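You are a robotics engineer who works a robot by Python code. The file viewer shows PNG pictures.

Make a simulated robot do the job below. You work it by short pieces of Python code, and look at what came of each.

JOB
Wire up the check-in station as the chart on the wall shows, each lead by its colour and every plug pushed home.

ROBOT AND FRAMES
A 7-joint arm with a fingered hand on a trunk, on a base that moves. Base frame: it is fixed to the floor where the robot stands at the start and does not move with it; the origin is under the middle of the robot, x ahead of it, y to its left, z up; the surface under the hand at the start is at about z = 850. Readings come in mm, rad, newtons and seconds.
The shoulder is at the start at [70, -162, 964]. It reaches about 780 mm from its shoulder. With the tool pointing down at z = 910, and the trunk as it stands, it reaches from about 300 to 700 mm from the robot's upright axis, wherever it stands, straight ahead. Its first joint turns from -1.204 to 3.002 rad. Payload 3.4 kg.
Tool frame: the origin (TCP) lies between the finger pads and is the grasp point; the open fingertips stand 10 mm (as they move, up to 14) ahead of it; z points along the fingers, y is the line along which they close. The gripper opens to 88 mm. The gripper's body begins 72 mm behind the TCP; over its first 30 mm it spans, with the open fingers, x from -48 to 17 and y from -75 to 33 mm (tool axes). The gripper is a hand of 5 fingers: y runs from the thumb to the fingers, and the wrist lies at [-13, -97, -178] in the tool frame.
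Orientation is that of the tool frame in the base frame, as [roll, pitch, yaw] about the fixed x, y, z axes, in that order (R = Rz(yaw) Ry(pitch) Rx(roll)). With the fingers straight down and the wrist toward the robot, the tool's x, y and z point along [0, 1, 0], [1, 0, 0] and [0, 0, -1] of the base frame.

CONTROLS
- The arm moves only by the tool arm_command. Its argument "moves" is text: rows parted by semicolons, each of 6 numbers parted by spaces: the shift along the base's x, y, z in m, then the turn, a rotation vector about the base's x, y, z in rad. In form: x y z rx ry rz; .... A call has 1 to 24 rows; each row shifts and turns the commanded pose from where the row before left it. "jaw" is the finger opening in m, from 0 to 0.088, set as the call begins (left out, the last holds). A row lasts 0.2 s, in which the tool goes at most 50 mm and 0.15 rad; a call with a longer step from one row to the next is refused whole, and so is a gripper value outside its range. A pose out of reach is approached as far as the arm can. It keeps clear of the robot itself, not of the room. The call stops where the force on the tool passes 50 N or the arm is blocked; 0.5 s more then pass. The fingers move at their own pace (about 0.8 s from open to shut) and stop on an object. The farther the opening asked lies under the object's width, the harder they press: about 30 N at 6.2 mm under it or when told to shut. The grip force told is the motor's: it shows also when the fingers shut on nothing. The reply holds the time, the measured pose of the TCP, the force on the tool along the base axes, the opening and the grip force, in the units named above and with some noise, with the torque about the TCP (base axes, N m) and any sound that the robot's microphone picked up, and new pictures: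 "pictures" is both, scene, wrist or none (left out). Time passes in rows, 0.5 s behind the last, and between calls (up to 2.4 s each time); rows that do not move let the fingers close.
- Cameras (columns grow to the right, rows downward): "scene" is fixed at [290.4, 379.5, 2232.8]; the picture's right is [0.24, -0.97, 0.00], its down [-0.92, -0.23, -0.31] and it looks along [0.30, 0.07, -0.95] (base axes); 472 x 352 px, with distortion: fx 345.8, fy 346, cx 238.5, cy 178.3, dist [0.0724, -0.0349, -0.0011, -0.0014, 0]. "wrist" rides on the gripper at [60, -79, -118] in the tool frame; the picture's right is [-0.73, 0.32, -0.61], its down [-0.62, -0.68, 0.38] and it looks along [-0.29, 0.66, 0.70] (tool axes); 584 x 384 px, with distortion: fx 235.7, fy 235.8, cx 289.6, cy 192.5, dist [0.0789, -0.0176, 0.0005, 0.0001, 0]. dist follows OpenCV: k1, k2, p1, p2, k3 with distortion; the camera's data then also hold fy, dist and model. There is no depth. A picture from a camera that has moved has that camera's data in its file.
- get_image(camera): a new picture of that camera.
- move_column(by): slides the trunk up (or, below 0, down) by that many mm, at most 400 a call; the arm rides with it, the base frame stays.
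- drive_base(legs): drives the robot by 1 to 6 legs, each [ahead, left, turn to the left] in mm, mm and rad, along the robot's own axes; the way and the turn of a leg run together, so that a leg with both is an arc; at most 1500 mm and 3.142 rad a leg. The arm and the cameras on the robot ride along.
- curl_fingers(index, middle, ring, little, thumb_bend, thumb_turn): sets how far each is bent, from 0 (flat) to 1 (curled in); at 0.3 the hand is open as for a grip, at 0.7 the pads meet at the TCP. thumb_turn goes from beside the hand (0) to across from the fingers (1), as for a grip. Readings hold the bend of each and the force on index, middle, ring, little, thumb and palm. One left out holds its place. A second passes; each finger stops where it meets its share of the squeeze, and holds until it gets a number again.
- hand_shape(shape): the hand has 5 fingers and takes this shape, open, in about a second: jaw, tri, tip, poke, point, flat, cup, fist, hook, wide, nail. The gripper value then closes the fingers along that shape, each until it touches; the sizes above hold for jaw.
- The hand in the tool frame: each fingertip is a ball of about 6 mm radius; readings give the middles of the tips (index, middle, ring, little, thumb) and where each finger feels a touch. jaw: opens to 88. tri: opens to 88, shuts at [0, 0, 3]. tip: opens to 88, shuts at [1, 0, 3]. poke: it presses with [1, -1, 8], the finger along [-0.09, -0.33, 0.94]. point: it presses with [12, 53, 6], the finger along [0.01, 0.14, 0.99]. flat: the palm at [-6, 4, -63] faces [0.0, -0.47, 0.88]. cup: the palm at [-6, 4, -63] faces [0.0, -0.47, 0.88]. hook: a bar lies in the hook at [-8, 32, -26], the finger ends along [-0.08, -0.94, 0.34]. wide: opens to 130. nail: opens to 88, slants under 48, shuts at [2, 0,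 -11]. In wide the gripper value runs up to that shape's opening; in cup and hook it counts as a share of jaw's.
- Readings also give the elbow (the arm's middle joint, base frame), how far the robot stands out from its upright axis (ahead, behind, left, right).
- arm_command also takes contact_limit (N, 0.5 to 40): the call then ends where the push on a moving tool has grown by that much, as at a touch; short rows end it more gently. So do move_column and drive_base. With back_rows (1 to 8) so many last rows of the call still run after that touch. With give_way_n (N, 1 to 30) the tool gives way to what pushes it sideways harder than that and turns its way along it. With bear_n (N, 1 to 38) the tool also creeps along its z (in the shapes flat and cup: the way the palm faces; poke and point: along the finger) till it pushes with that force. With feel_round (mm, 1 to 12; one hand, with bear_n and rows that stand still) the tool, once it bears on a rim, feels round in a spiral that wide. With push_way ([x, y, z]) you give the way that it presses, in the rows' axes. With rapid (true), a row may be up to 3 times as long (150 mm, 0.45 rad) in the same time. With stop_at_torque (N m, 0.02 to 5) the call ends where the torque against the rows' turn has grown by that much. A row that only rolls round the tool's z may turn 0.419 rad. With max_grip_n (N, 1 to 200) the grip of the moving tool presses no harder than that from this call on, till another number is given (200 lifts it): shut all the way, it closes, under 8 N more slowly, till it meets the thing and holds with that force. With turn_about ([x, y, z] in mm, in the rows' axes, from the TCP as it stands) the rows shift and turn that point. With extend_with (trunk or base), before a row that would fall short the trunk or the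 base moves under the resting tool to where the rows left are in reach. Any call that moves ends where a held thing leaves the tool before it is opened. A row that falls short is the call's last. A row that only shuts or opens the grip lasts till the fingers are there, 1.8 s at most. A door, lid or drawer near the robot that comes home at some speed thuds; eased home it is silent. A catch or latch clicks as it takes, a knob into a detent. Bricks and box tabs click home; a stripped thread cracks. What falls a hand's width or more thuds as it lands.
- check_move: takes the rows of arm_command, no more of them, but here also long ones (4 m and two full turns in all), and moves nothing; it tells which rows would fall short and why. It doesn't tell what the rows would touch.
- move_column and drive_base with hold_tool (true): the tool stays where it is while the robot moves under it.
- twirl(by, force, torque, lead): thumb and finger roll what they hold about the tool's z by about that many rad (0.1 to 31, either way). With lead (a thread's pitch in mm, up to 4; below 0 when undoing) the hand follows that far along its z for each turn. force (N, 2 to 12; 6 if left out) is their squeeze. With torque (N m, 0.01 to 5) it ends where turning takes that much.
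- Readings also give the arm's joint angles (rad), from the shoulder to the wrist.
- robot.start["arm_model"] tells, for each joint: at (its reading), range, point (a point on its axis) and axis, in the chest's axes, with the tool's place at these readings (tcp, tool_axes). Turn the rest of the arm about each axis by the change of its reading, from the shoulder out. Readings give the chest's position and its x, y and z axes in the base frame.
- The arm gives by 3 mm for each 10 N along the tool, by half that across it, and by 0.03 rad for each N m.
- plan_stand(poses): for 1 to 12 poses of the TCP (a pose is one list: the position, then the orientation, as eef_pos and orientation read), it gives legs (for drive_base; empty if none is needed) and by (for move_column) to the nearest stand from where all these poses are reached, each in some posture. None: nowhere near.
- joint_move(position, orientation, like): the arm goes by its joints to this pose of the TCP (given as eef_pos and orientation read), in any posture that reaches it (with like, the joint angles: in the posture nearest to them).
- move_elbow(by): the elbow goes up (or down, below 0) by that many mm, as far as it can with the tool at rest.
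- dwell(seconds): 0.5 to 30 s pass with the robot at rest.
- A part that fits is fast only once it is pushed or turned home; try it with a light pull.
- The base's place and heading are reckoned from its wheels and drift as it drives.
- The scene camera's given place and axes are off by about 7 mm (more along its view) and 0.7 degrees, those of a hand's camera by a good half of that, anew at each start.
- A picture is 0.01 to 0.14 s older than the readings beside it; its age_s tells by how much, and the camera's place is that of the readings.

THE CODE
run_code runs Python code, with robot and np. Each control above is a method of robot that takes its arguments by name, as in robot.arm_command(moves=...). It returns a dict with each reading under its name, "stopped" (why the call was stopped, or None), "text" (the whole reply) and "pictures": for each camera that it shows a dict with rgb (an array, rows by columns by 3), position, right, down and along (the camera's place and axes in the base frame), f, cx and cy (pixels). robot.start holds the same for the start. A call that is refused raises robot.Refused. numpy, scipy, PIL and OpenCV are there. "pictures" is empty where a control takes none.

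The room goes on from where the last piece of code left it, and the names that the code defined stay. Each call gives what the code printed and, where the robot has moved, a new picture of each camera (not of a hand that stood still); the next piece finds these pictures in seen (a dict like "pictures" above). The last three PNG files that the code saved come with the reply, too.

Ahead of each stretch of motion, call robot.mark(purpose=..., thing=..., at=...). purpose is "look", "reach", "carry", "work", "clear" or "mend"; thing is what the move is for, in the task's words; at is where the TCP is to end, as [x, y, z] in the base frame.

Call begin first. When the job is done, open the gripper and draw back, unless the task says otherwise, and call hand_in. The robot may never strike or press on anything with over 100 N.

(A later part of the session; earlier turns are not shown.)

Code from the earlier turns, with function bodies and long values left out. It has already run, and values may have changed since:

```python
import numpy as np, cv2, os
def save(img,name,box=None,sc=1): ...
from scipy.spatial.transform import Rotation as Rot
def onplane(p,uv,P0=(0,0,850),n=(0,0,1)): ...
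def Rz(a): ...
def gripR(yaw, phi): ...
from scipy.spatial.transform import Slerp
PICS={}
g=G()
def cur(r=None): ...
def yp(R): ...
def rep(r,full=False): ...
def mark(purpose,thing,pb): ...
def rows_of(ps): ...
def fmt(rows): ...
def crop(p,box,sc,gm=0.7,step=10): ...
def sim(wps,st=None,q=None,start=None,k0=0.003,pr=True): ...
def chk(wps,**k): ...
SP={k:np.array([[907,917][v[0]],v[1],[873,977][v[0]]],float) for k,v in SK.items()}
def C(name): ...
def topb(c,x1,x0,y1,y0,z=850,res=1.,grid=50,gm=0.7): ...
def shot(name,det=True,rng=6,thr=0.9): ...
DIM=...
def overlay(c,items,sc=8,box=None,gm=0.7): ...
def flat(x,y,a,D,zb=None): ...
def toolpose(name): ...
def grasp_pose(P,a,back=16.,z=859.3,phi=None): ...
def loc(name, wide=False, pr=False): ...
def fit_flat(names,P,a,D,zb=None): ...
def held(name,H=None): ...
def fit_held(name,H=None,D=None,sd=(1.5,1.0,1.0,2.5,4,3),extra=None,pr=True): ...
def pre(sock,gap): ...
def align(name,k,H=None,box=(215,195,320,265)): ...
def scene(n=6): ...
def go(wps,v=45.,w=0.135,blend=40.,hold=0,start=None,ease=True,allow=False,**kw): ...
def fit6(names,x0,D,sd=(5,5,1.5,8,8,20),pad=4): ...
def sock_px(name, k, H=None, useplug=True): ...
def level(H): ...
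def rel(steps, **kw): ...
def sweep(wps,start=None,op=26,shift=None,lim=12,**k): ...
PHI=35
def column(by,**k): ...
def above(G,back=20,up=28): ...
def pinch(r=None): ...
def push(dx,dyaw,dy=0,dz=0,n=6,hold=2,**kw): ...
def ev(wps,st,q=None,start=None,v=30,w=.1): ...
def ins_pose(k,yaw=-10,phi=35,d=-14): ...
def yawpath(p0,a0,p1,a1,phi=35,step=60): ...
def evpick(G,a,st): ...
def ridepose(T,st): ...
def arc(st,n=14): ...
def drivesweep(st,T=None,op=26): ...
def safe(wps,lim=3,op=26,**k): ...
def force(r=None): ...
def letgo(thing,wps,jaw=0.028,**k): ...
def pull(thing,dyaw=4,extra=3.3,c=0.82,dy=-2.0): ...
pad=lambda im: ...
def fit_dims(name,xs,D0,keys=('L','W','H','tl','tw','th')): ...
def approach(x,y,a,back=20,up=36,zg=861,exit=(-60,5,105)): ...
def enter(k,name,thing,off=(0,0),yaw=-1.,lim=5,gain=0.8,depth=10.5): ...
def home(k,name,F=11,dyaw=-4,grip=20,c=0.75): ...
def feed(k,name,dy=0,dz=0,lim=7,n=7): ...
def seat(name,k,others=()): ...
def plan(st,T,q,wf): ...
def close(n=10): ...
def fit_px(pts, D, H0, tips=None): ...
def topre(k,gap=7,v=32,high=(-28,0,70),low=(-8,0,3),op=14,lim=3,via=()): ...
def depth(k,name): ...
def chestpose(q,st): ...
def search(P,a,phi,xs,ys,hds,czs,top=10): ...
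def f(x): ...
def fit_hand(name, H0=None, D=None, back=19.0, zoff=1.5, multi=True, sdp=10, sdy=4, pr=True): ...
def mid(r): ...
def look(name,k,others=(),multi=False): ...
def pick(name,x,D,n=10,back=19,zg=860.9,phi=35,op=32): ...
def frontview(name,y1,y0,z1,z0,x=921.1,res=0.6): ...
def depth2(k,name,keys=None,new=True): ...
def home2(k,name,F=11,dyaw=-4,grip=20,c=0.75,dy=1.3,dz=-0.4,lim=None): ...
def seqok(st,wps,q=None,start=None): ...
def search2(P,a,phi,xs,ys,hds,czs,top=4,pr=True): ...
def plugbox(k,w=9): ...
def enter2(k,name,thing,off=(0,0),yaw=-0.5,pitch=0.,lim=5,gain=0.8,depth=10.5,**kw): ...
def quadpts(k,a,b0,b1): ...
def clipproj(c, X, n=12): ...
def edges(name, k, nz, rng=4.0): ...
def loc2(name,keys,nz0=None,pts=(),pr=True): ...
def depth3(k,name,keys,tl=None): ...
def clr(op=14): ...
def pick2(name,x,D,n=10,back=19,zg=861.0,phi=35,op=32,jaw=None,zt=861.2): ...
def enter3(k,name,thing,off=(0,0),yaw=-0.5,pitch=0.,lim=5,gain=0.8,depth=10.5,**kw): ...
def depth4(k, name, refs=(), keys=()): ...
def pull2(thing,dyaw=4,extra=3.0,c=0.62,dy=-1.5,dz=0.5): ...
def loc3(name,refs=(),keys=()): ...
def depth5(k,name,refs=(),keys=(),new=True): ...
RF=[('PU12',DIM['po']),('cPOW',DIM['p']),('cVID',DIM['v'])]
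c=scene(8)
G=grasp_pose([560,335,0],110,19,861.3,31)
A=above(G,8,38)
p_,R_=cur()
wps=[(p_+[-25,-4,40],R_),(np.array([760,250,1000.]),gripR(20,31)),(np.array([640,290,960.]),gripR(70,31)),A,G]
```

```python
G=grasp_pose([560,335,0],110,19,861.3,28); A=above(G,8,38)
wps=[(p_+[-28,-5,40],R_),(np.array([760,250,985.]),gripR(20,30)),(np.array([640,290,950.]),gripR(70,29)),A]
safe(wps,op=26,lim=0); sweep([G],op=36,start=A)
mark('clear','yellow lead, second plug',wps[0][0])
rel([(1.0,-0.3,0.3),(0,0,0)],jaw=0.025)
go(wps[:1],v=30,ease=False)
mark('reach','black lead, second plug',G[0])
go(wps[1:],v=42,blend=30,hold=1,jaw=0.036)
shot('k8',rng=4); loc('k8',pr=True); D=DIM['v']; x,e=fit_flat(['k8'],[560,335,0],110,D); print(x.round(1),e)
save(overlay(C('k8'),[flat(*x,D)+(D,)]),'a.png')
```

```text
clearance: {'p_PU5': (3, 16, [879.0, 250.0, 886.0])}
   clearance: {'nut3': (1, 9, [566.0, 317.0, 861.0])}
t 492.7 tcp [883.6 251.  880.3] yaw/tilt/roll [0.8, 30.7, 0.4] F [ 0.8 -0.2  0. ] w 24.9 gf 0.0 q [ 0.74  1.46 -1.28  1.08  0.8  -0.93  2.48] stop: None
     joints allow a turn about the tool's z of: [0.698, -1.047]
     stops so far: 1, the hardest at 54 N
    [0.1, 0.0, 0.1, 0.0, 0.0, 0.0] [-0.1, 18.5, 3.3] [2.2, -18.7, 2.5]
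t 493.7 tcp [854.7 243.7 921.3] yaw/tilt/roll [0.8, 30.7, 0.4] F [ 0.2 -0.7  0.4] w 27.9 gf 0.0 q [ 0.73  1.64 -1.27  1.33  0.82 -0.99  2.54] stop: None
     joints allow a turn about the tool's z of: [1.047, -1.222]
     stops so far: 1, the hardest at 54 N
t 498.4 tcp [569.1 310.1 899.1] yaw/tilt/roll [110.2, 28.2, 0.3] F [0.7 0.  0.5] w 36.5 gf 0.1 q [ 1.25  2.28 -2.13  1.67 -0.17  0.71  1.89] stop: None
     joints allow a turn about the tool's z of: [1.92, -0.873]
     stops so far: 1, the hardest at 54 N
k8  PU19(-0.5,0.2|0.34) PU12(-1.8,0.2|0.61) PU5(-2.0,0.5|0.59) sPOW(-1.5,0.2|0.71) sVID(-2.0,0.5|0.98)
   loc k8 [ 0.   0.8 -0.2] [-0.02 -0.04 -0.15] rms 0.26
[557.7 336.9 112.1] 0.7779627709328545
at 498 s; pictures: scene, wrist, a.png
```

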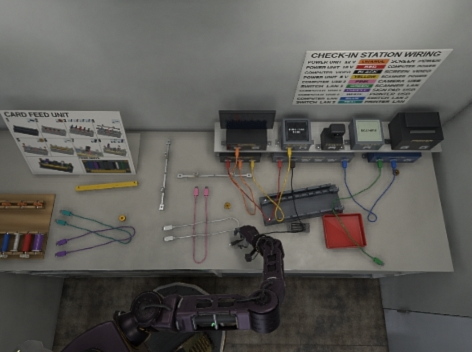

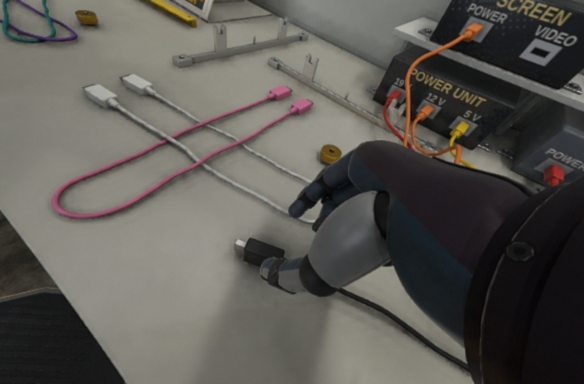

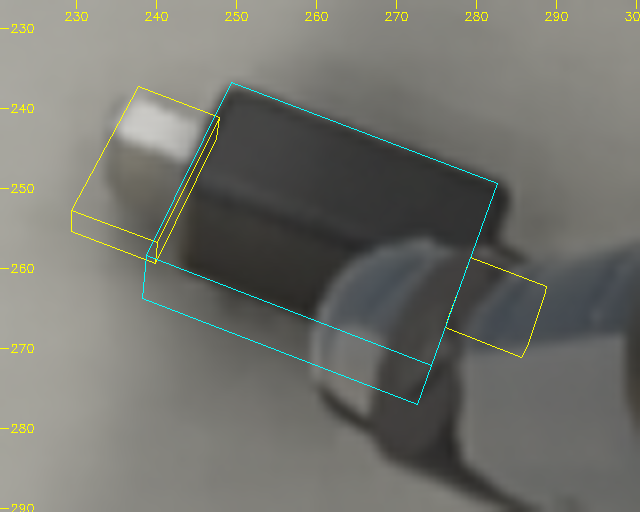

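```python
Ds=dict(D,W=D['H'],H=D['W'],tw=D['th'],th=D['tw'])
xs_,e=fit_flat(['k8'],[562,336,0],112,Ds); print(xs_.round(1),e)
x6,e6=fit6(['k8'],np.r_[xs_[:2],860.4,0,0,xs_[2]],Ds,sd=(5,5,1.5,15,5,10)); print(x6.round(1),e6)
save(np.hstack([overlay(C('k8'),[flat(*xs_,Ds)+(Ds,)]),crop(PICS['k8'],(220,225,300,289),8,gm=0.45)]),'a.png')
print(onplane(C('k8'),np.array([[329,155]]),P0=(0,0,857)).round())
```

```text
[560.1 335.9  91.4] 0.7539394816659512
[561.1 337.1 860.5 -11.5  -4.5 100.2] 0.6229827390791531
[[712. 354. 857.]]
at 498 s; pictures: a.png
```

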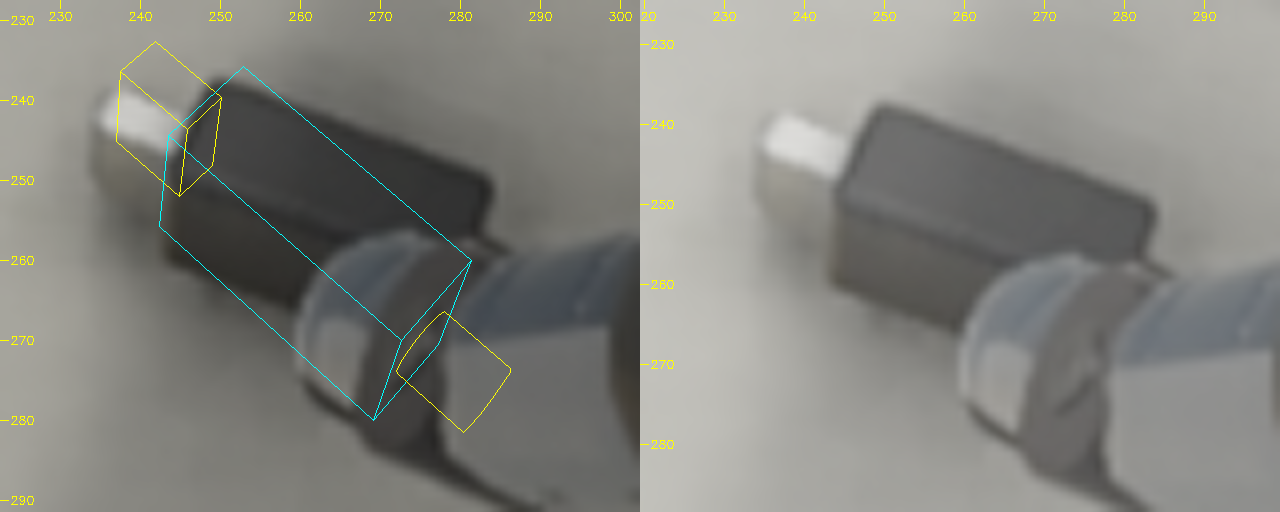

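```python
P=onplane(C('k8'),np.array([[249.3,237.2],[243.8,248.5],[284.3,249.8]]),P0=(0,0,870.2)); print(P.round(1),np.linalg.norm(P[0]-P[1]),np.linalg.norm(P[0]-P[2]))
f=(P[0]+P[1])/2; a=np.degrees(np.arctan2(*(P[0]-P[2])[1::-1])); print(f,a)
xs_,e=fit_flat(['k8'],f,a,Ds); print(xs_.round(1),e)
save(overlay(C('k8'),[flat(*xs_,Ds)+(Ds,)]),'a.png')
c=scene(10); save(topb(c,700,480,420,200,res=0.25,z=860),'b.png')
```

```text
[[562.5 337.2 870.2]
 [553.3 333.4 870.2]
 [573.7 311.1 870.2]] 9.981972636277941 28.33129725803719
[557.88697196 335.26609472 870.2       ] 113.17767540569352
[557.5 335.4 113.8] 0.501549300257098
at 498 s; pictures: a.png, b.png
```

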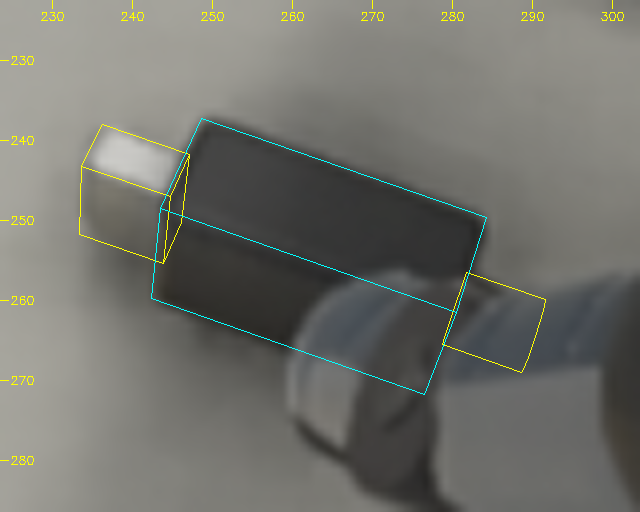

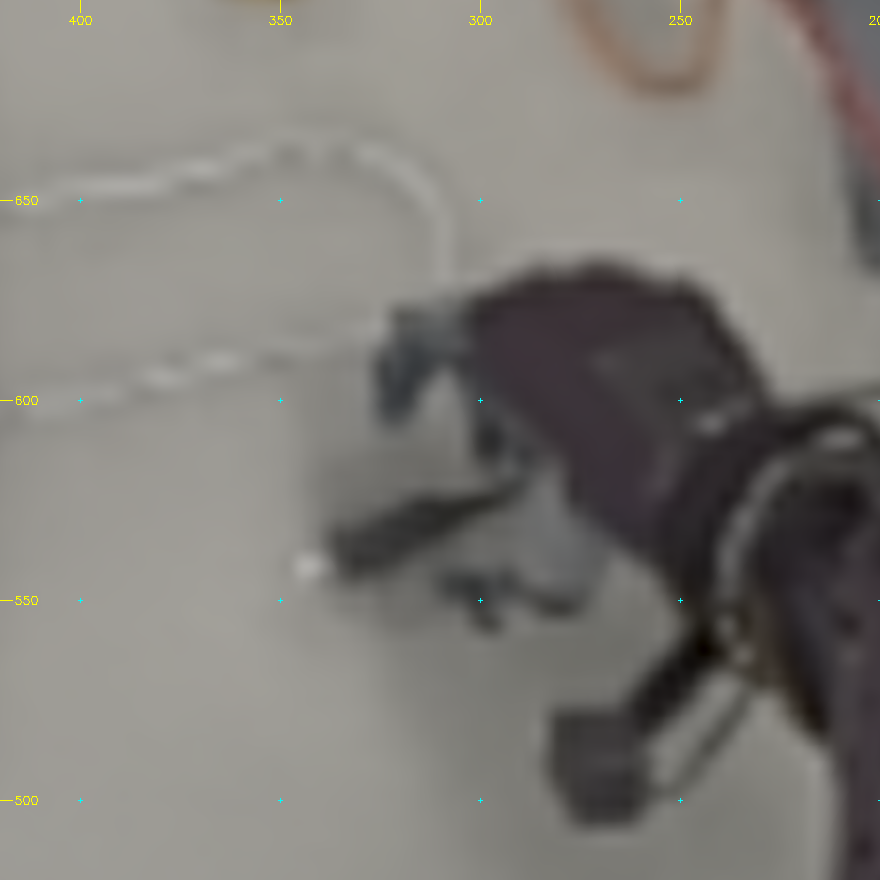

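```python
a=xs_[2]; d=np.array([np.cos(np.radians(a)),np.sin(np.radians(a)),0]); l=np.array([-d[1],d[0],0]); c0=np.r_[xs_[:2],0]-17*d; Rg=gripR(a,28); t0=toolpose('k8')
wps=[(c0+8*l+[0,0,880],Rg),(c0+9*l+[0,0,869.5],Rg),(c0+19*l+[0,0,871.5],Rg),(c0+28*l+[0,0,873],Rg),(c0+16*l-5*d+[0,0,886],Rg)]
safe(wps,op=36,blend=3,start=t0)
mark('work','black lead, second plug: tip it flat',wps[3][0])
r=go(wps,v=9,blend=3,start=t0,hold=1)
shot('k9',rng=4); loc('k9',pr=True); x,e=fit_flat(['k9'],np.r_[xs_[:2],0]+15*l,a,D); print(x.round(1),e)
save(overlay(C('k9'),[flat(*x,D)+(D,)]),'a.png')
```

```text
clearance: all over 12
t 500.7 tcp [551.8 309.8 885.7] yaw/tilt/roll [113.7, 28.2, -0.3] F [-0.  -0.1  0.3] w 36.5 gf 0.0 q [ 1.29  2.29 -2.19  1.65 -0.18  0.76  1.8 ] stop: None
     joints allow a turn about the tool's z of: [1.92, -0.698]
     stops so far: 1, the hardest at 54 N
k9  PU19(0.5,-1.5|0.42) PU12(-1.0,-1.5|0.63) PU5(-1.5,-1.0|0.57) sPOW(-0.8,-1.0|0.71)
[543.4 329.9 120.7] 0.7762121968184774
at 501 s; pictures: scene, wrist, a.png
```

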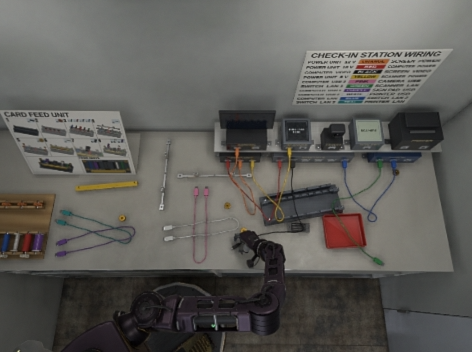

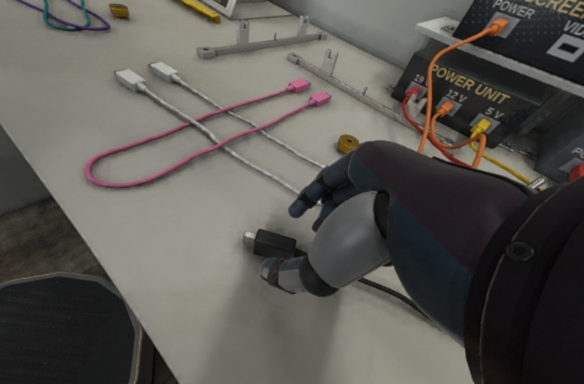

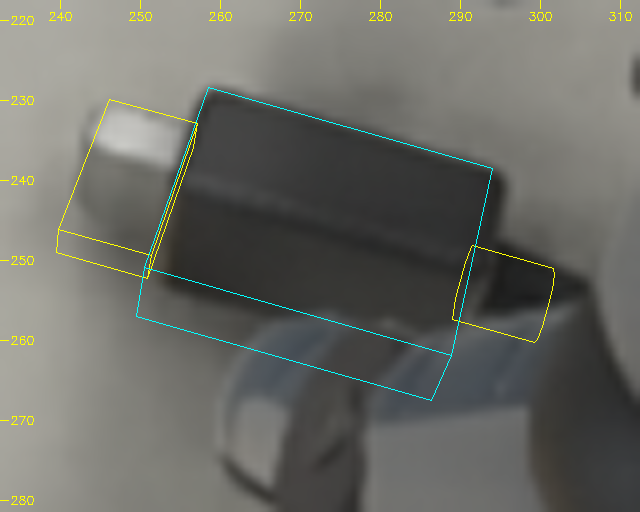

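```python
P=onplane(C('k9'),np.array([[258.5,228.5],[253.8,239.8],[296,239.8]]),P0=(0,0,870.2)); f=(P[0]+P[1])/2; a=np.degrees(np.arctan2(*(P[0]-P[2])[1::-1]))
xs_,e=fit_flat(['k9'],f,a,Ds); print(xs_.round(1),e)
x6,e6=fit6(['k9'],np.r_[xs_[:2],860.4,0,0,xs_[2]],Ds,sd=(5,5,1.0,10,3,5)); print(x6.round(1),e6)
a=xs_[2]; d=np.array([np.cos(np.radians(a)),np.sin(np.radians(a)),0]); l=np.array([-d[1],d[0],0]); c0=np.r_[xs_[:2],0]-17*d; Rg=gripR(a,24); t0=toolpose('k9')
wps=[(c0-8*l+[0,0,881],Rg),(c0-9*l+[0,0,870.5],Rg),(c0-19*l+[0,0,872.5],Rg),(c0-27*l+[0,0,873.5],Rg),(c0-16*l-5*d+[0,0,886],Rg)]
safe(wps,op=36,blend=3,start=t0)
mark('work','black lead, second plug: tip it flat',wps[3][0])
r=go(wps,v=9,blend=3,start=t0,hold=1)
shot('k10',rng=4); loc('k10',pr=True); x,e=fit_flat(['k10'],np.r_[xs_[:2],0]-15*l,a,D); print(x.round(1),e)
save(overlay(C('k10'),[flat(*x,D)+(D,)]),'a.png')
```

```text
[542.7 328.8 121. ] 0.49623135180676986
[543.  328.3 860.3   1.7   4.8 118.2] 0.4807641741065593
   clearance: all over 12
t 502.7 tcp [569.  318.1 887.2] yaw/tilt/roll [120.6, 23.6, -0.0] F [-0.1  0.1 -0.2] w 36.5 gf 0.0 q [ 1.24  2.24 -2.11  1.68 -0.26  0.73  1.8 ] stop: None
     joints allow a turn about the tool's z of: [2.094, -0.873]
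     stops so far: 1, the hardest at 54 N
k10  PU19(-0.5,0.0|0.46) PU12(-1.8,0.0|0.61) sPOW(-1.5,0.0|0.70)
[567.  337.2 107.7] 0.5029960936299589
at 503 s; pictures: scene, wrist, a.png
```

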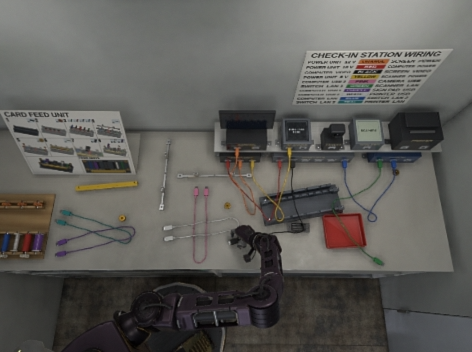

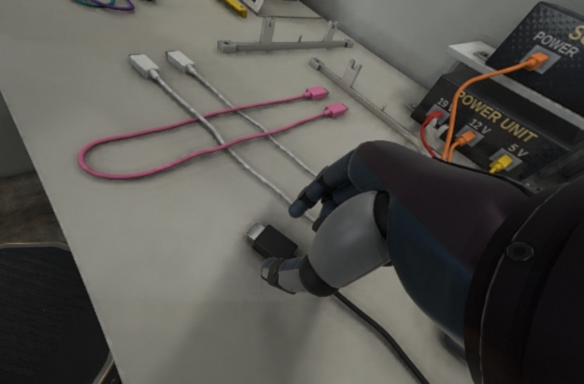

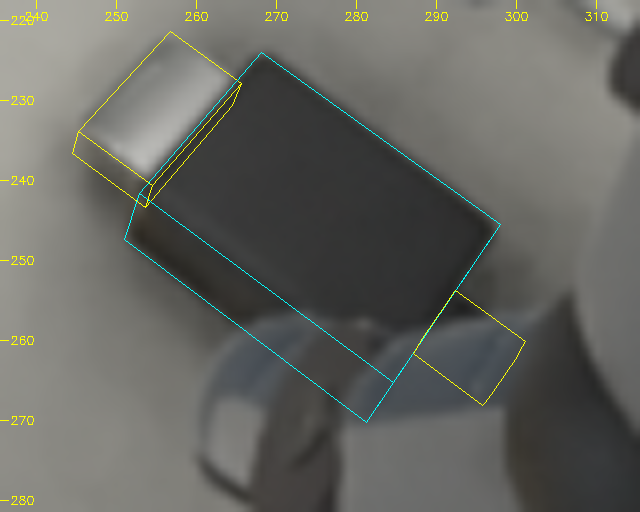

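```python
mark('reach','black lead, second plug',grasp_pose([x[0],x[1],0],x[2],19,861.3,23)[0])
save(pick2('k10',x,D,n=17,back=19,zg=861.4,phi=23,op=36,zt=861.5),'a.png')
```

```text
clearance: {'nut3': (4, 9, [573.0, 319.0, 861.0])}
t 504.0 tcp [571.8 319.4 860.1] yaw/tilt/roll [107.8, 23.2, 0.3] F [ 0.   0.5 -0.4] w 36.5 gf 0.2 q [ 1.31  2.27 -2.22  1.74 -0.18  0.5   1.83] stop: None
     joints allow a turn about the tool's z of: [3.316, -1.047]
     stops so far: 1, the hardest at 54 N
t 504.5 tcp [571.5 319.  862.6] yaw/tilt/roll [107.8, 23.2, 0.3] F [-0.3  0.1  0.3] w 36.5 gf 0.1 q [ 1.31  2.27 -2.22  1.74 -0.18  0.51  1.83] stop: None
     joints allow a turn about the tool's z of: [3.316, -1.047]
     stops so far: 1, the hardest at 54 N
    [0.1, 0.0, 0.1, 0.0, 0.1, 0.0] [-0.1, 23.1, 2.8] [0.6, -23.5, 1.6]
t 506.3 tcp [571.6 318.9 862.5] yaw/tilt/roll [107.8, 23.2, 0.3] F [ 1.  -0.  -0.2] w 17.2 gf 17.3 q [ 1.31  2.27 -2.22  1.74 -0.18  0.51  1.83] stop: None
     mean force: [0.06, -0.08, 0.28]
     touch: [[0.3, 11.0, 2.9], -, -, -, [0.0, -10.2, 2.9]]
     joints allow a turn about the tool's z of: [3.316, -1.047]
     stops so far: 1, the hardest at 54 N
    [14.7, 0.1, 0.1, 0.0, 14.6, 0.0] [-0.1, 13.5, 2.4] [-0.3, -14.2, 2.3]
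k10_g  PU19(-1.2,0.8|0.63) PU12(-1.0,0.0|0.51) PU5(-1.5,0.0|0.60)
   hand: pinch in plug [-19.2   0.2   4.5] rpy [-0.9 -7.5 -1.1] line 0.5 rms 0.49
at 506 s; pictures: scene, wrist, a.png
```

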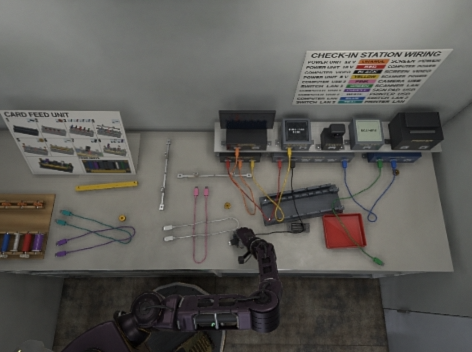

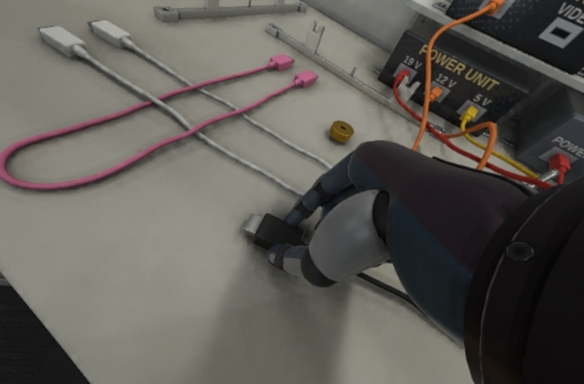

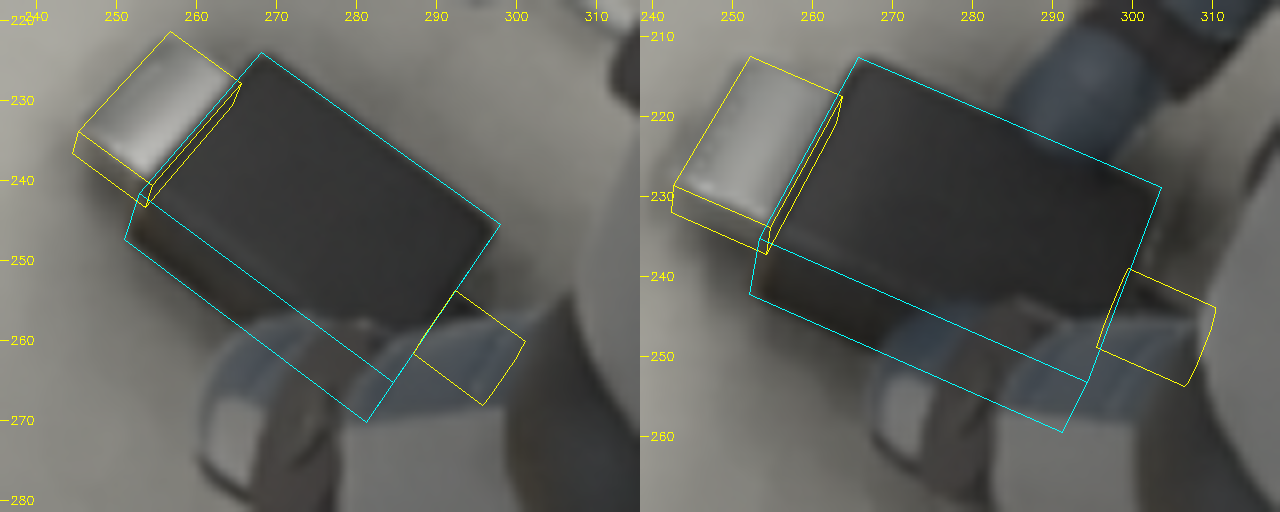

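```python
p_,R_=cur()
wps=[(p_+[0,0,35],gripR(107,28)),(np.array([610,290,970.]),gripR(75,38)),(np.array([720,250,1045.]),gripR(22,42))]
sim(wps); safe(wps,op=19,blend=22,lim=2)
mark('carry','black lead, second plug',SP['sVID']+[-35,0,6])
r=go(wps,v=38,blend=22); print(r['finger forces'])
column(45)
shot('k11',rng=6,thr=.85); loc('k11',pr=True); H=fit_hand('k11',g.H)
c=scene(8); save(topb(c,960,440,500,-300,res=0.7),'a.png'); save(overlay(C('k11'),[held('k11',H)+(D,)]),'b.png')
```

```text
[572. 319. 898.] err 0.0 marg 0.27 [ 1.24  2.3  -2.13  1.72 -0.13  0.64  1.89] elbow [ 329.  245. 1237.] low 1218.0
   [610. 290. 970.] err 0.0 marg 0.12 [ 1.12  2.44 -1.98  1.83  0.18  0.43  2.15] elbow [ 295.  255. 1275.] low 1237.0
   [ 720.  250. 1045.] err 0.0 marg 0.10 [ 1.05  2.35 -1.57  2.03  0.6  -0.63  2.53] elbow [ 333.  257. 1287.] low 1275.0
   clearance: {'nut3': (5, 9, [572.0, 319.0, 862.0])}
t 509.6 tcp [ 718.9  249.1 1044.4] yaw/tilt/roll [21.9, 41.8, -0.0] F [-0.2 -0.7  0.2] w 18.5 gf 17.0 q [ 0.98  2.35 -1.56  2.05  0.55 -0.63  2.63] stop: None
     touch: [[3.9, 10.9, 2.4], -, -, -, [2.7, -10.0, 1.4]]
     joints allow a turn about the tool's z of: [2.269, -2.618]
     stops so far: 1, the hardest at 54 N
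[14.7, 0.0, 0.0, 0.1, 14.9, 0.0]
t 510.7 tcp [ 718.1  248.7 1088.3] yaw/tilt/roll [21.9, 41.8, -0.0] F [ 0.1 -0.2 -0.5] w 17.6 gf 16.5 q [ 0.97  2.35 -1.55  2.06  0.55 -0.62  2.64] stop: None
     touch: [[3.9, 9.3, 3.6], -, -, -, [2.7, -11.5, 1.6]]
     stops so far: 1, the hardest at 54 N
k11  PU19(-1.5,-1.5|0.79) PU12(-1.5,-1.5|0.60) PU5(-2.0,-1.8|0.55) cPOW(6.0,-4.8|-0.05) cVID(-2.0,-2.5|0.36) USB1(-2.8,-3.0|0.54) USB2(-3.8,-2.8|0.89) USB3(-4.0,-2.8|0.84) cLAN(-4.2,-4.0|0.44) LAN1(-6.0,-4.5|0.52) LAN2(-6.0,-3.8|0.47) LAN3(-6.0,-2.8|0.64) sPOW(-1.2,-1.2|0.66) sVID(-2.0,-1.8|0.99) scPOW(-2.0,-2.2|0.52) scLAN(-3.2,-2.0|0.96) cam(-3.5,-2.0|0.97) sign(-5.0,-2.2|0.94) prUSB(-5.8,-2.2|0.88) prLAN(-6.0,-2.0|0.75)
   loc k11 [0.5 1.1 0.4] [-0.02  0.09 -0.09] rms 0.3
   hand: pinch in plug [-18.9   0.6   4.9] rpy [  0.9 -11.6   2.9] line 6.5 rms 0.86
at 512 s; pictures: scene, wrist, a.png, b.png
```

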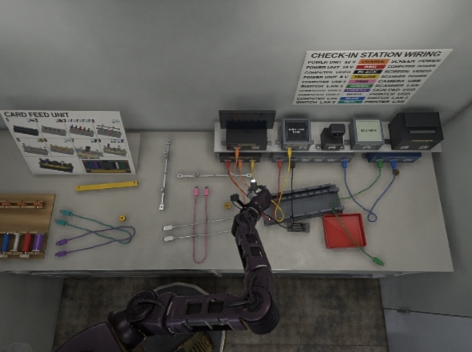

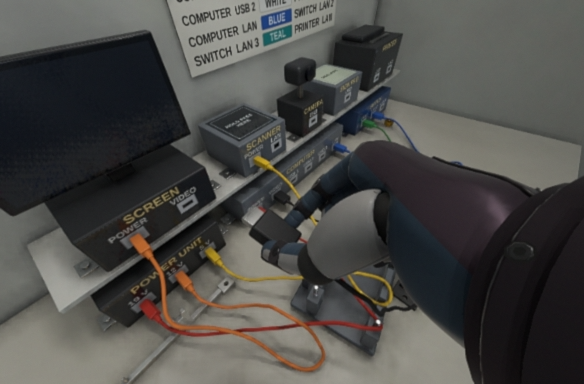

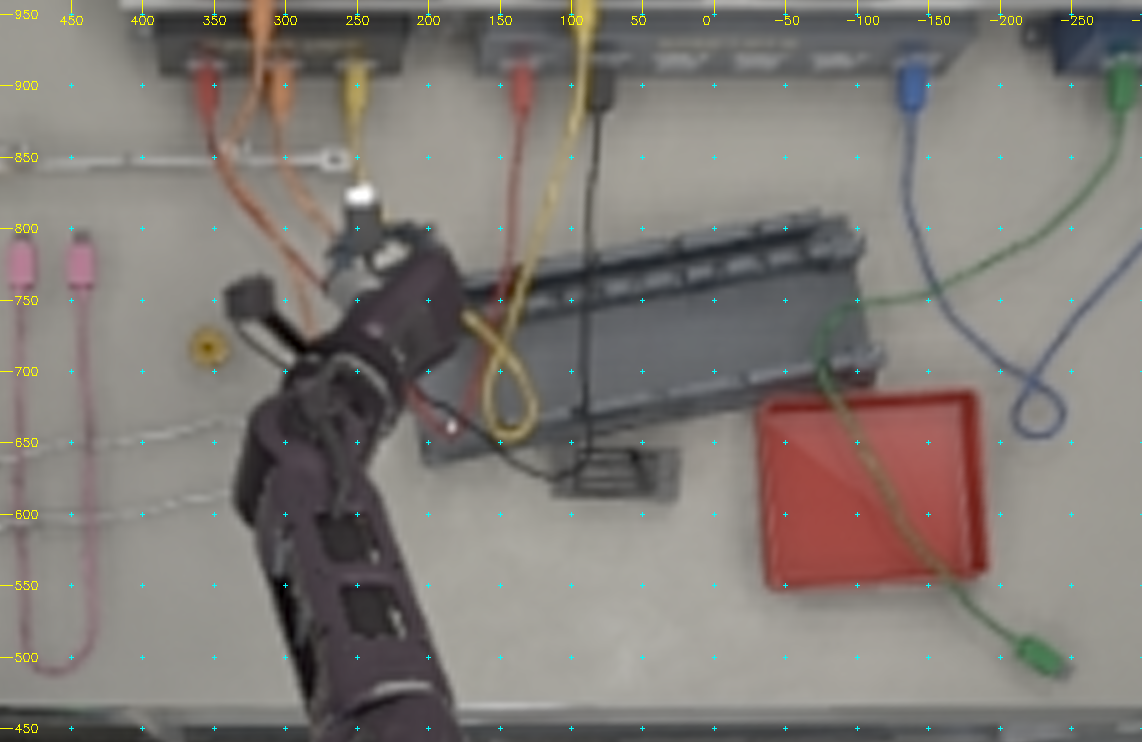

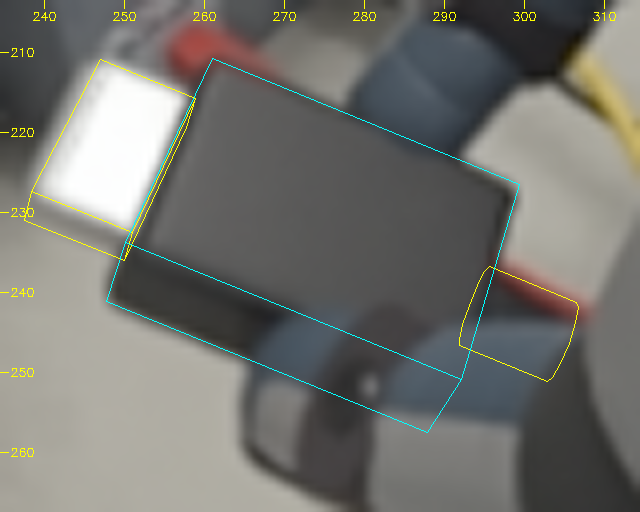

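```python
g.H=g.H0=level(H)
Tp=pre('sVID',7); print(Tp[0].round(1),yp(Tp[1]))
wps=[(Tp[0]+[-45,3,25],gripR(yp(Tp[1])[0]+4,yp(Tp[1])[1]+4)),(Tp[0]+[-10,0,2],Tp[1]),(Tp[0]+[0.5,0,-0.3],Tp[1])]
end=(Tp[0]+[19,0,0],Rz(np.radians(-4))@Tp[1]); sim(wps+[end]); safe(wps+[end],op=19,blend=14)
go(wps,v=34,blend=14,hold=1,jaw=0.0,max_grip_n=14)
def look2(name,k,refs=(),keys=(),multi=False,useown=True):
    shot(name,det=False); loc3(name,refs,keys); H=g.H=fit_hand(name,g.H0,multi=multi)
    o=sock_px(name,k,H); print('   own socket px',o and (o[1].round(1),round(o[2],2)))
    return align(name,k,H)
save(look2('k12','sVID',refs=[('sPOW',DIM['po']),('scPOW',DIM['py']),('cPOW',DIM['p'])],keys=['sVID']),'a.png'); print(pinch(),g.r['finger forces'])
```

```text
[882.7 242.2 977.1] (np.float64(-2.8), np.float64(23.4), np.float64(-0.6))
   [ 838.  245. 1002.] err 0.0 marg 0.21 [ 0.76  1.73 -1.23  1.42  0.9  -1.08  2.42] elbow [ 506.  297. 1259.] low 1259.0
   [873. 242. 979.] err 0.0 marg 0.24 [ 0.81  1.51 -1.14  1.08  0.89 -1.17  2.22] elbow [ 545.  329. 1213.] low 1213.0
   [883. 242. 977.] err 0.0 marg 0.24 [ 0.84  1.46 -1.13  0.99  0.87 -1.17  2.17] elbow [ 553.  338. 1204.] low 1204.0
   [902. 242. 977.] err 0.0 marg 0.21 [ 0.94  1.32 -1.09  0.76  0.8  -1.21  2.09] elbow [ 575.  368. 1187.] low 1187.0
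   clearance: {'screen': (9, 16, [902.0, 242.0, 977.0])}
t 514.2 tcp [883.1 243.4 976.4] yaw/tilt/roll [-2.7, 23.4, -0.5] F [ 1.  -0.3 -0.1] w 16.6 gf 14.1 q [ 0.84  1.46 -1.12  1.02  0.86 -1.19  2.19] stop: None
     touch: [[1.8, 10.7, 3.1], -, -, -, [2.7, -11.9, 2.2]]
     joints allow a turn about the tool's z of: [0.524, -1.396]
     stops so far: 1, the hardest at 54 N
   loc2 k12 0 [ 1.4 -0.1 -0.6] [-0.03  0.01 -0.  ] rms 0.33
   hand: pinch in plug [-18.7   0.8   4.2] rpy [ 4.3 -8.2 -6.8] line 0.8 rms 0.91
   own socket px (array([ 3.6, -0.6]), np.float64(0.69))
   tip - socket [-6.2 -2.9 -2.7] rpy [ 2.5  3.2 -9.5]
(array([886.39936833, 244.89782311, 975.04624677]), array([ 1.35297821, 27.88345537,  1.72405532])) [12.7, 0.0, 0.1, 0.1, 12.6, 0.0]
at 514 s; pictures: scene, wrist, a.png
```

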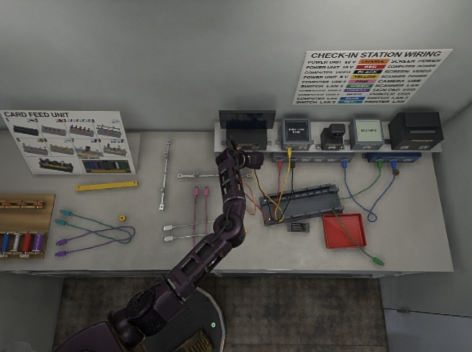

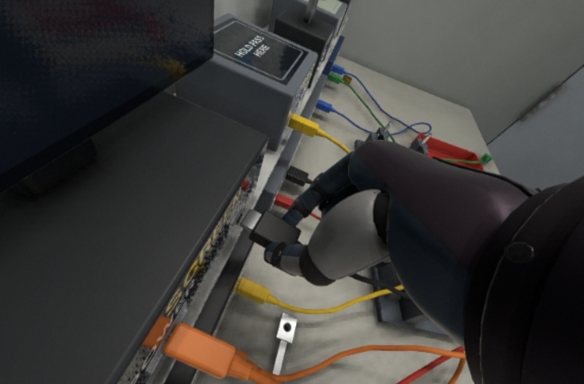

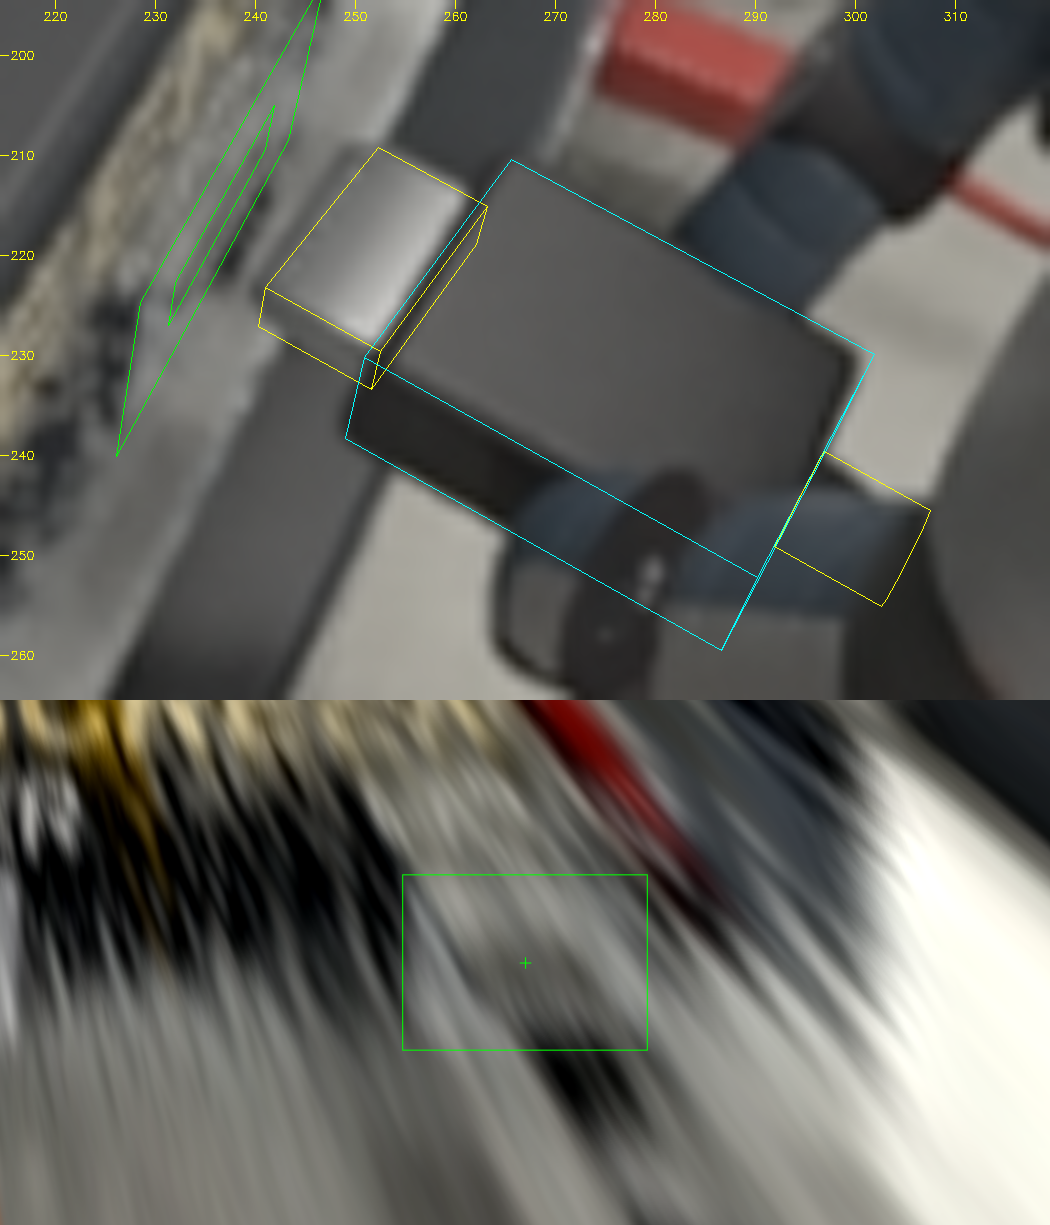

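```python
save(np.hstack([crop(PICS['k11'],(232,200,307,262),9,gm=0.55,step=5),crop(PICS['k12'],(232,200,307,262),9,gm=0.55,step=5)]),'a.png')
for sd in ((2,1.5,1.5,10,6,6),):
    for nm in ('k10_g','k11','k12'):
        Hh=fit_held(nm,g.H0 if nm!='k12' else level(g.H),sd=sd)
```

```text
held: change [-3.3 -0.4  0.1 -0.7  8.9 -4.5] rms 0.49 front [20.4 -0.5 -3.7] rpy [ 0.2 -2.7 -1.6]
   held: change [-0.1  0.3  0.5  1.7  0.4 -0.1] rms 0.85 front [23.1  1.4 -0.6] rpy [  1.7 -11.2   2.7]
   held: change [ 0.5 -1.1 -2.1  5.1 -0.1  0.3] rms 0.87 front [23.1 -2.7 -4.2] rpy [ 5.1 -8.3 -6.5]
at 514 s; pictures: a.png
```

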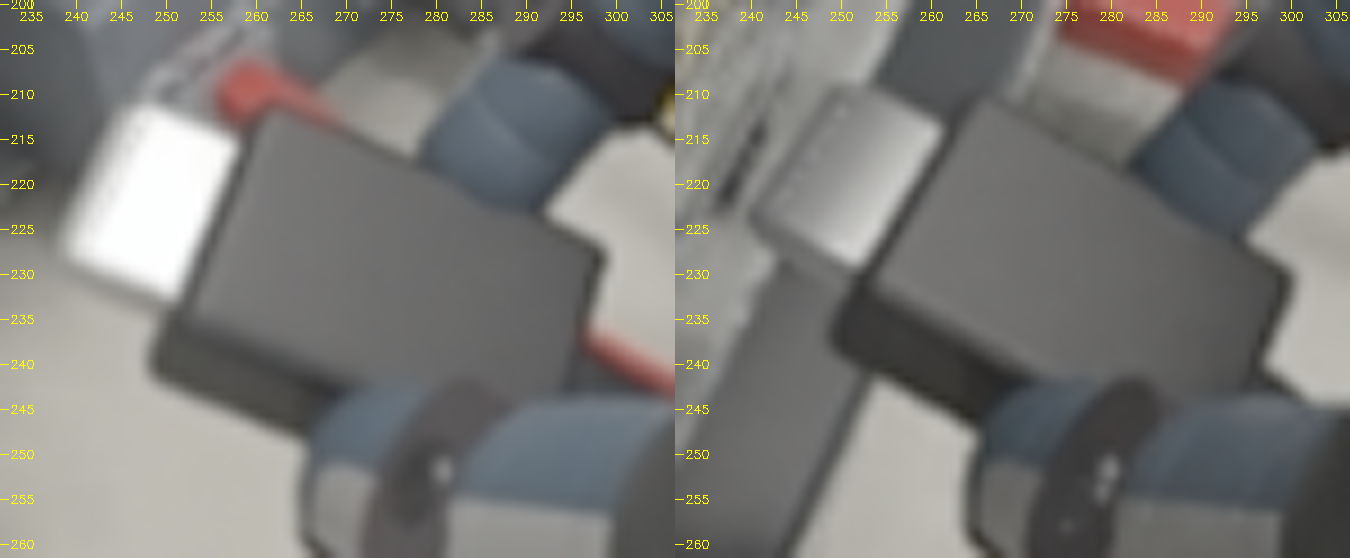

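```python
def enter4(k,name,thing,off=(0,0),yaw=-1.,pitch=0.,lim=5,gain=(0.7,0.8,0.85),depth=9.5,stand_off=2.5,**kw):
    P,R=held(name); tip=P+R[:,0]*g.D['tl']; d=SP[k]-tip+[0,off[0],off[1]]; e=Rot.from_matrix(R).as_euler('xyz',degrees=True)
    rv=(np.array([0,pitch,yaw])-e)*gain; rv[np.abs(rv)<0.8]=0
    p1,R1=cur(); tp,_=toolpose(name); tip=tip+p1-tp
    Rr=Rot.from_rotvec(np.radians(rv)).as_matrix(); p2=tip+Rr@(p1-tip)+[d[0]-stand_off,d[1],d[2]]; sl=Slerp([0,1],Rot.from_matrix([R1,Rr@R1]))
    m=max(2,int(np.ceil(np.linalg.norm(rv)/3.5))); ps=[(p1+(p2-p1)*t,sl(t)) for t in np.linspace(0,1,m+1)]; n=int(round((depth+stand_off)/1.6))
    ps+=[(p2+[1.6*i,0,0],sl(1)) for i in range(1,n+1)]
    mark('work',thing,p2+[stand_off+g.D['tl'],0,0]); print('   corr',d.round(1),rv.round(1))
    r=rep(robot.arm_command(moves=fmt(rows_of(ps)),contact_limit=lim,**kw)); g.nz=PICS[name].get('nz'); g.snap='snap' in r['text']; print('   ',r['finger forces'],r['fingertips'][0],r['fingertips'][4])
g.H0=g.H
RF=[('sPOW',DIM['po']),('scPOW',DIM['py']),('PU5',DIM['py'])]
enter4('sVID','k12','black lead, second plug',off=(0,0),yaw=-2,lim=5,stand_off=3)
save(depth5('sVID','k13',RF),'a.png'); clr(19)
```

```text
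corr [6.2 2.9 2.7] [-1.7 -2.5  6.4]
t 516.5 tcp [890.  241.8 978.5] yaw/tilt/roll [3.7, 25.9, -2.1] F [-3.3 -1.  -0.2] w 16.6 gf 14.0 q [ 0.8   1.5  -1.14  1.08  0.83 -1.07  2.19] stop: stopped in row 9: the force on the tool changed by as much as was asked; the commanded pose now lies on the row's line, as far along as the tool got
     touch: [[0.9, 9.5, 2.2], -, -, -, [0.4, -10.5, 2.2]]
     joints allow a turn about the tool's z of: [0.698, -1.047]
     stops so far: 1, the hardest at 54 N
     stopped in row 9: the force on the tool changed by as much as was asked; the commanded pose now lies on the row's line, as far along as the tool got
    [13.0, 0.0, 0.0, 0.1, 12.7, 0.1] [0.5, 13.1, 3.0] [0.3, -15.2, 1.9]
   loc2 k13 0 [ 1.4 -0.6 -0.5] [-0.03  0.02 -0.01] rms 0.34
   [3 refs] gap 9.0 depth -0.2 off [2.6 2.6] tip [-0.3  3.6  3.5] rpy [ 1.9 -6.   6.3] pinch [891.3 242.9 976.4] tcp [891.3 242.3 978.2]
   clear {}
at 516 s; pictures: scene, wrist, a.png
```

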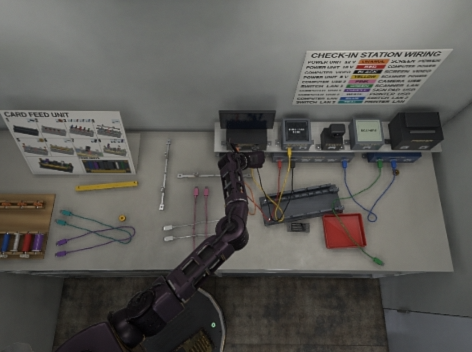

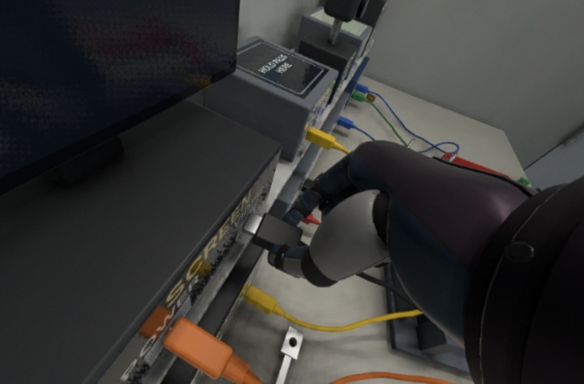

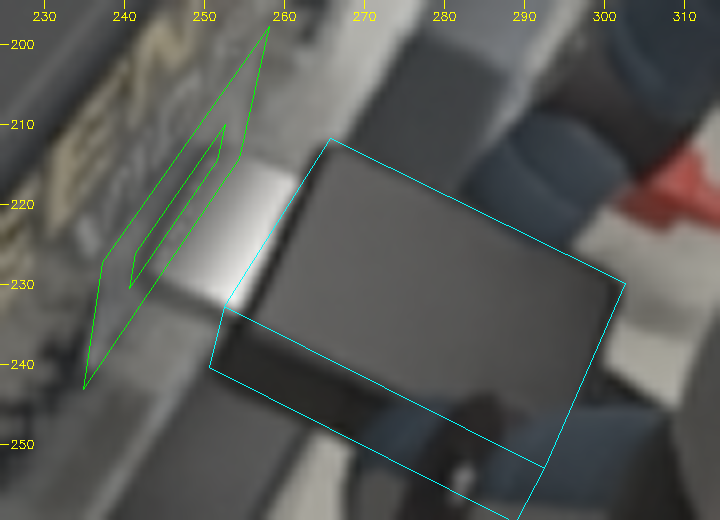

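```python
r=rel([(-1.8,0,0),(-1.8,0,0),(0,0,0)])
shot('k14',det=False); loc3('k14',RF)
G0=gripR(0,PHI); m,_=mid(g.r)
for p0,y0 in ((-8,0),(-12,2)):
    Rh=G0.T@Rot.from_euler('xyz',[2,p0,y0],degrees=True).as_matrix(); H0=(m-Rh@np.array([-18.7,0.3,4.3]),Rh)
    H=fit_hand('k14',H0,multi=False); P,R=held('k14',H); print((P+R[:,0]*8.8-SP['sVID']).round(1),Rot.from_matrix(R).as_euler('xyz',degrees=True).round(1))
g.H=H; save(align('k14','sVID',H),'a.png'); print(pinch(),toolpose('k14')[0].round(1),cur()[0].round(1))
```

```text
t 517.2 tcp [887.9 242.5 979. ] yaw/tilt/roll [3.8, 25.9, -2.5] F [ 0.3 -0.4  0.3] w 16.6 gf 14.3 q [ 0.79  1.51 -1.14  1.1   0.83 -1.07  2.21] stop: None
     touch: [[2.0, 10.0, 2.8], -, -, -, [2.0, -11.0, 1.7]]
     joints allow a turn about the tool's z of: [0.698, -1.047]
     stops so far: 1, the hardest at 54 N
    [12.6, 0.1, 0.1, 0.1, 12.6, 0.0] [1.9, 13.0, 2.7] [2.4, -15.2, 1.9]
   loc2 k14 0 [ 1.6 -0.1 -0.9] [-0.05  0.02 -0.01] rms 0.41
   hand: pinch in plug [-18.2  -0.1   3.9] rpy [ 3.3  0.6 -8.5] line 0.1 rms 0.96
[-2.8 -0.1 -3. ] [-0.5  9.2 -5.2]
   hand: pinch in plug [-18.1  -0.    3.8] rpy [ 2.7 -1.  -7.5] line 0.1 rms 0.97
[-2.7  0.4 -2.2] [-0.9  7.6 -4.1]
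   tip - socket [-2.7  0.4 -2.2] rpy [-0.9  7.6 -4.1]
(array([890.81182148, 243.75396683, 977.82528866]), array([-1.76613757, 28.15915567, -0.26964773])) [889.5 243.5 977.7] [887.9 242.5 979. ]
at 517 s; pictures: scene, wrist, a.png
```

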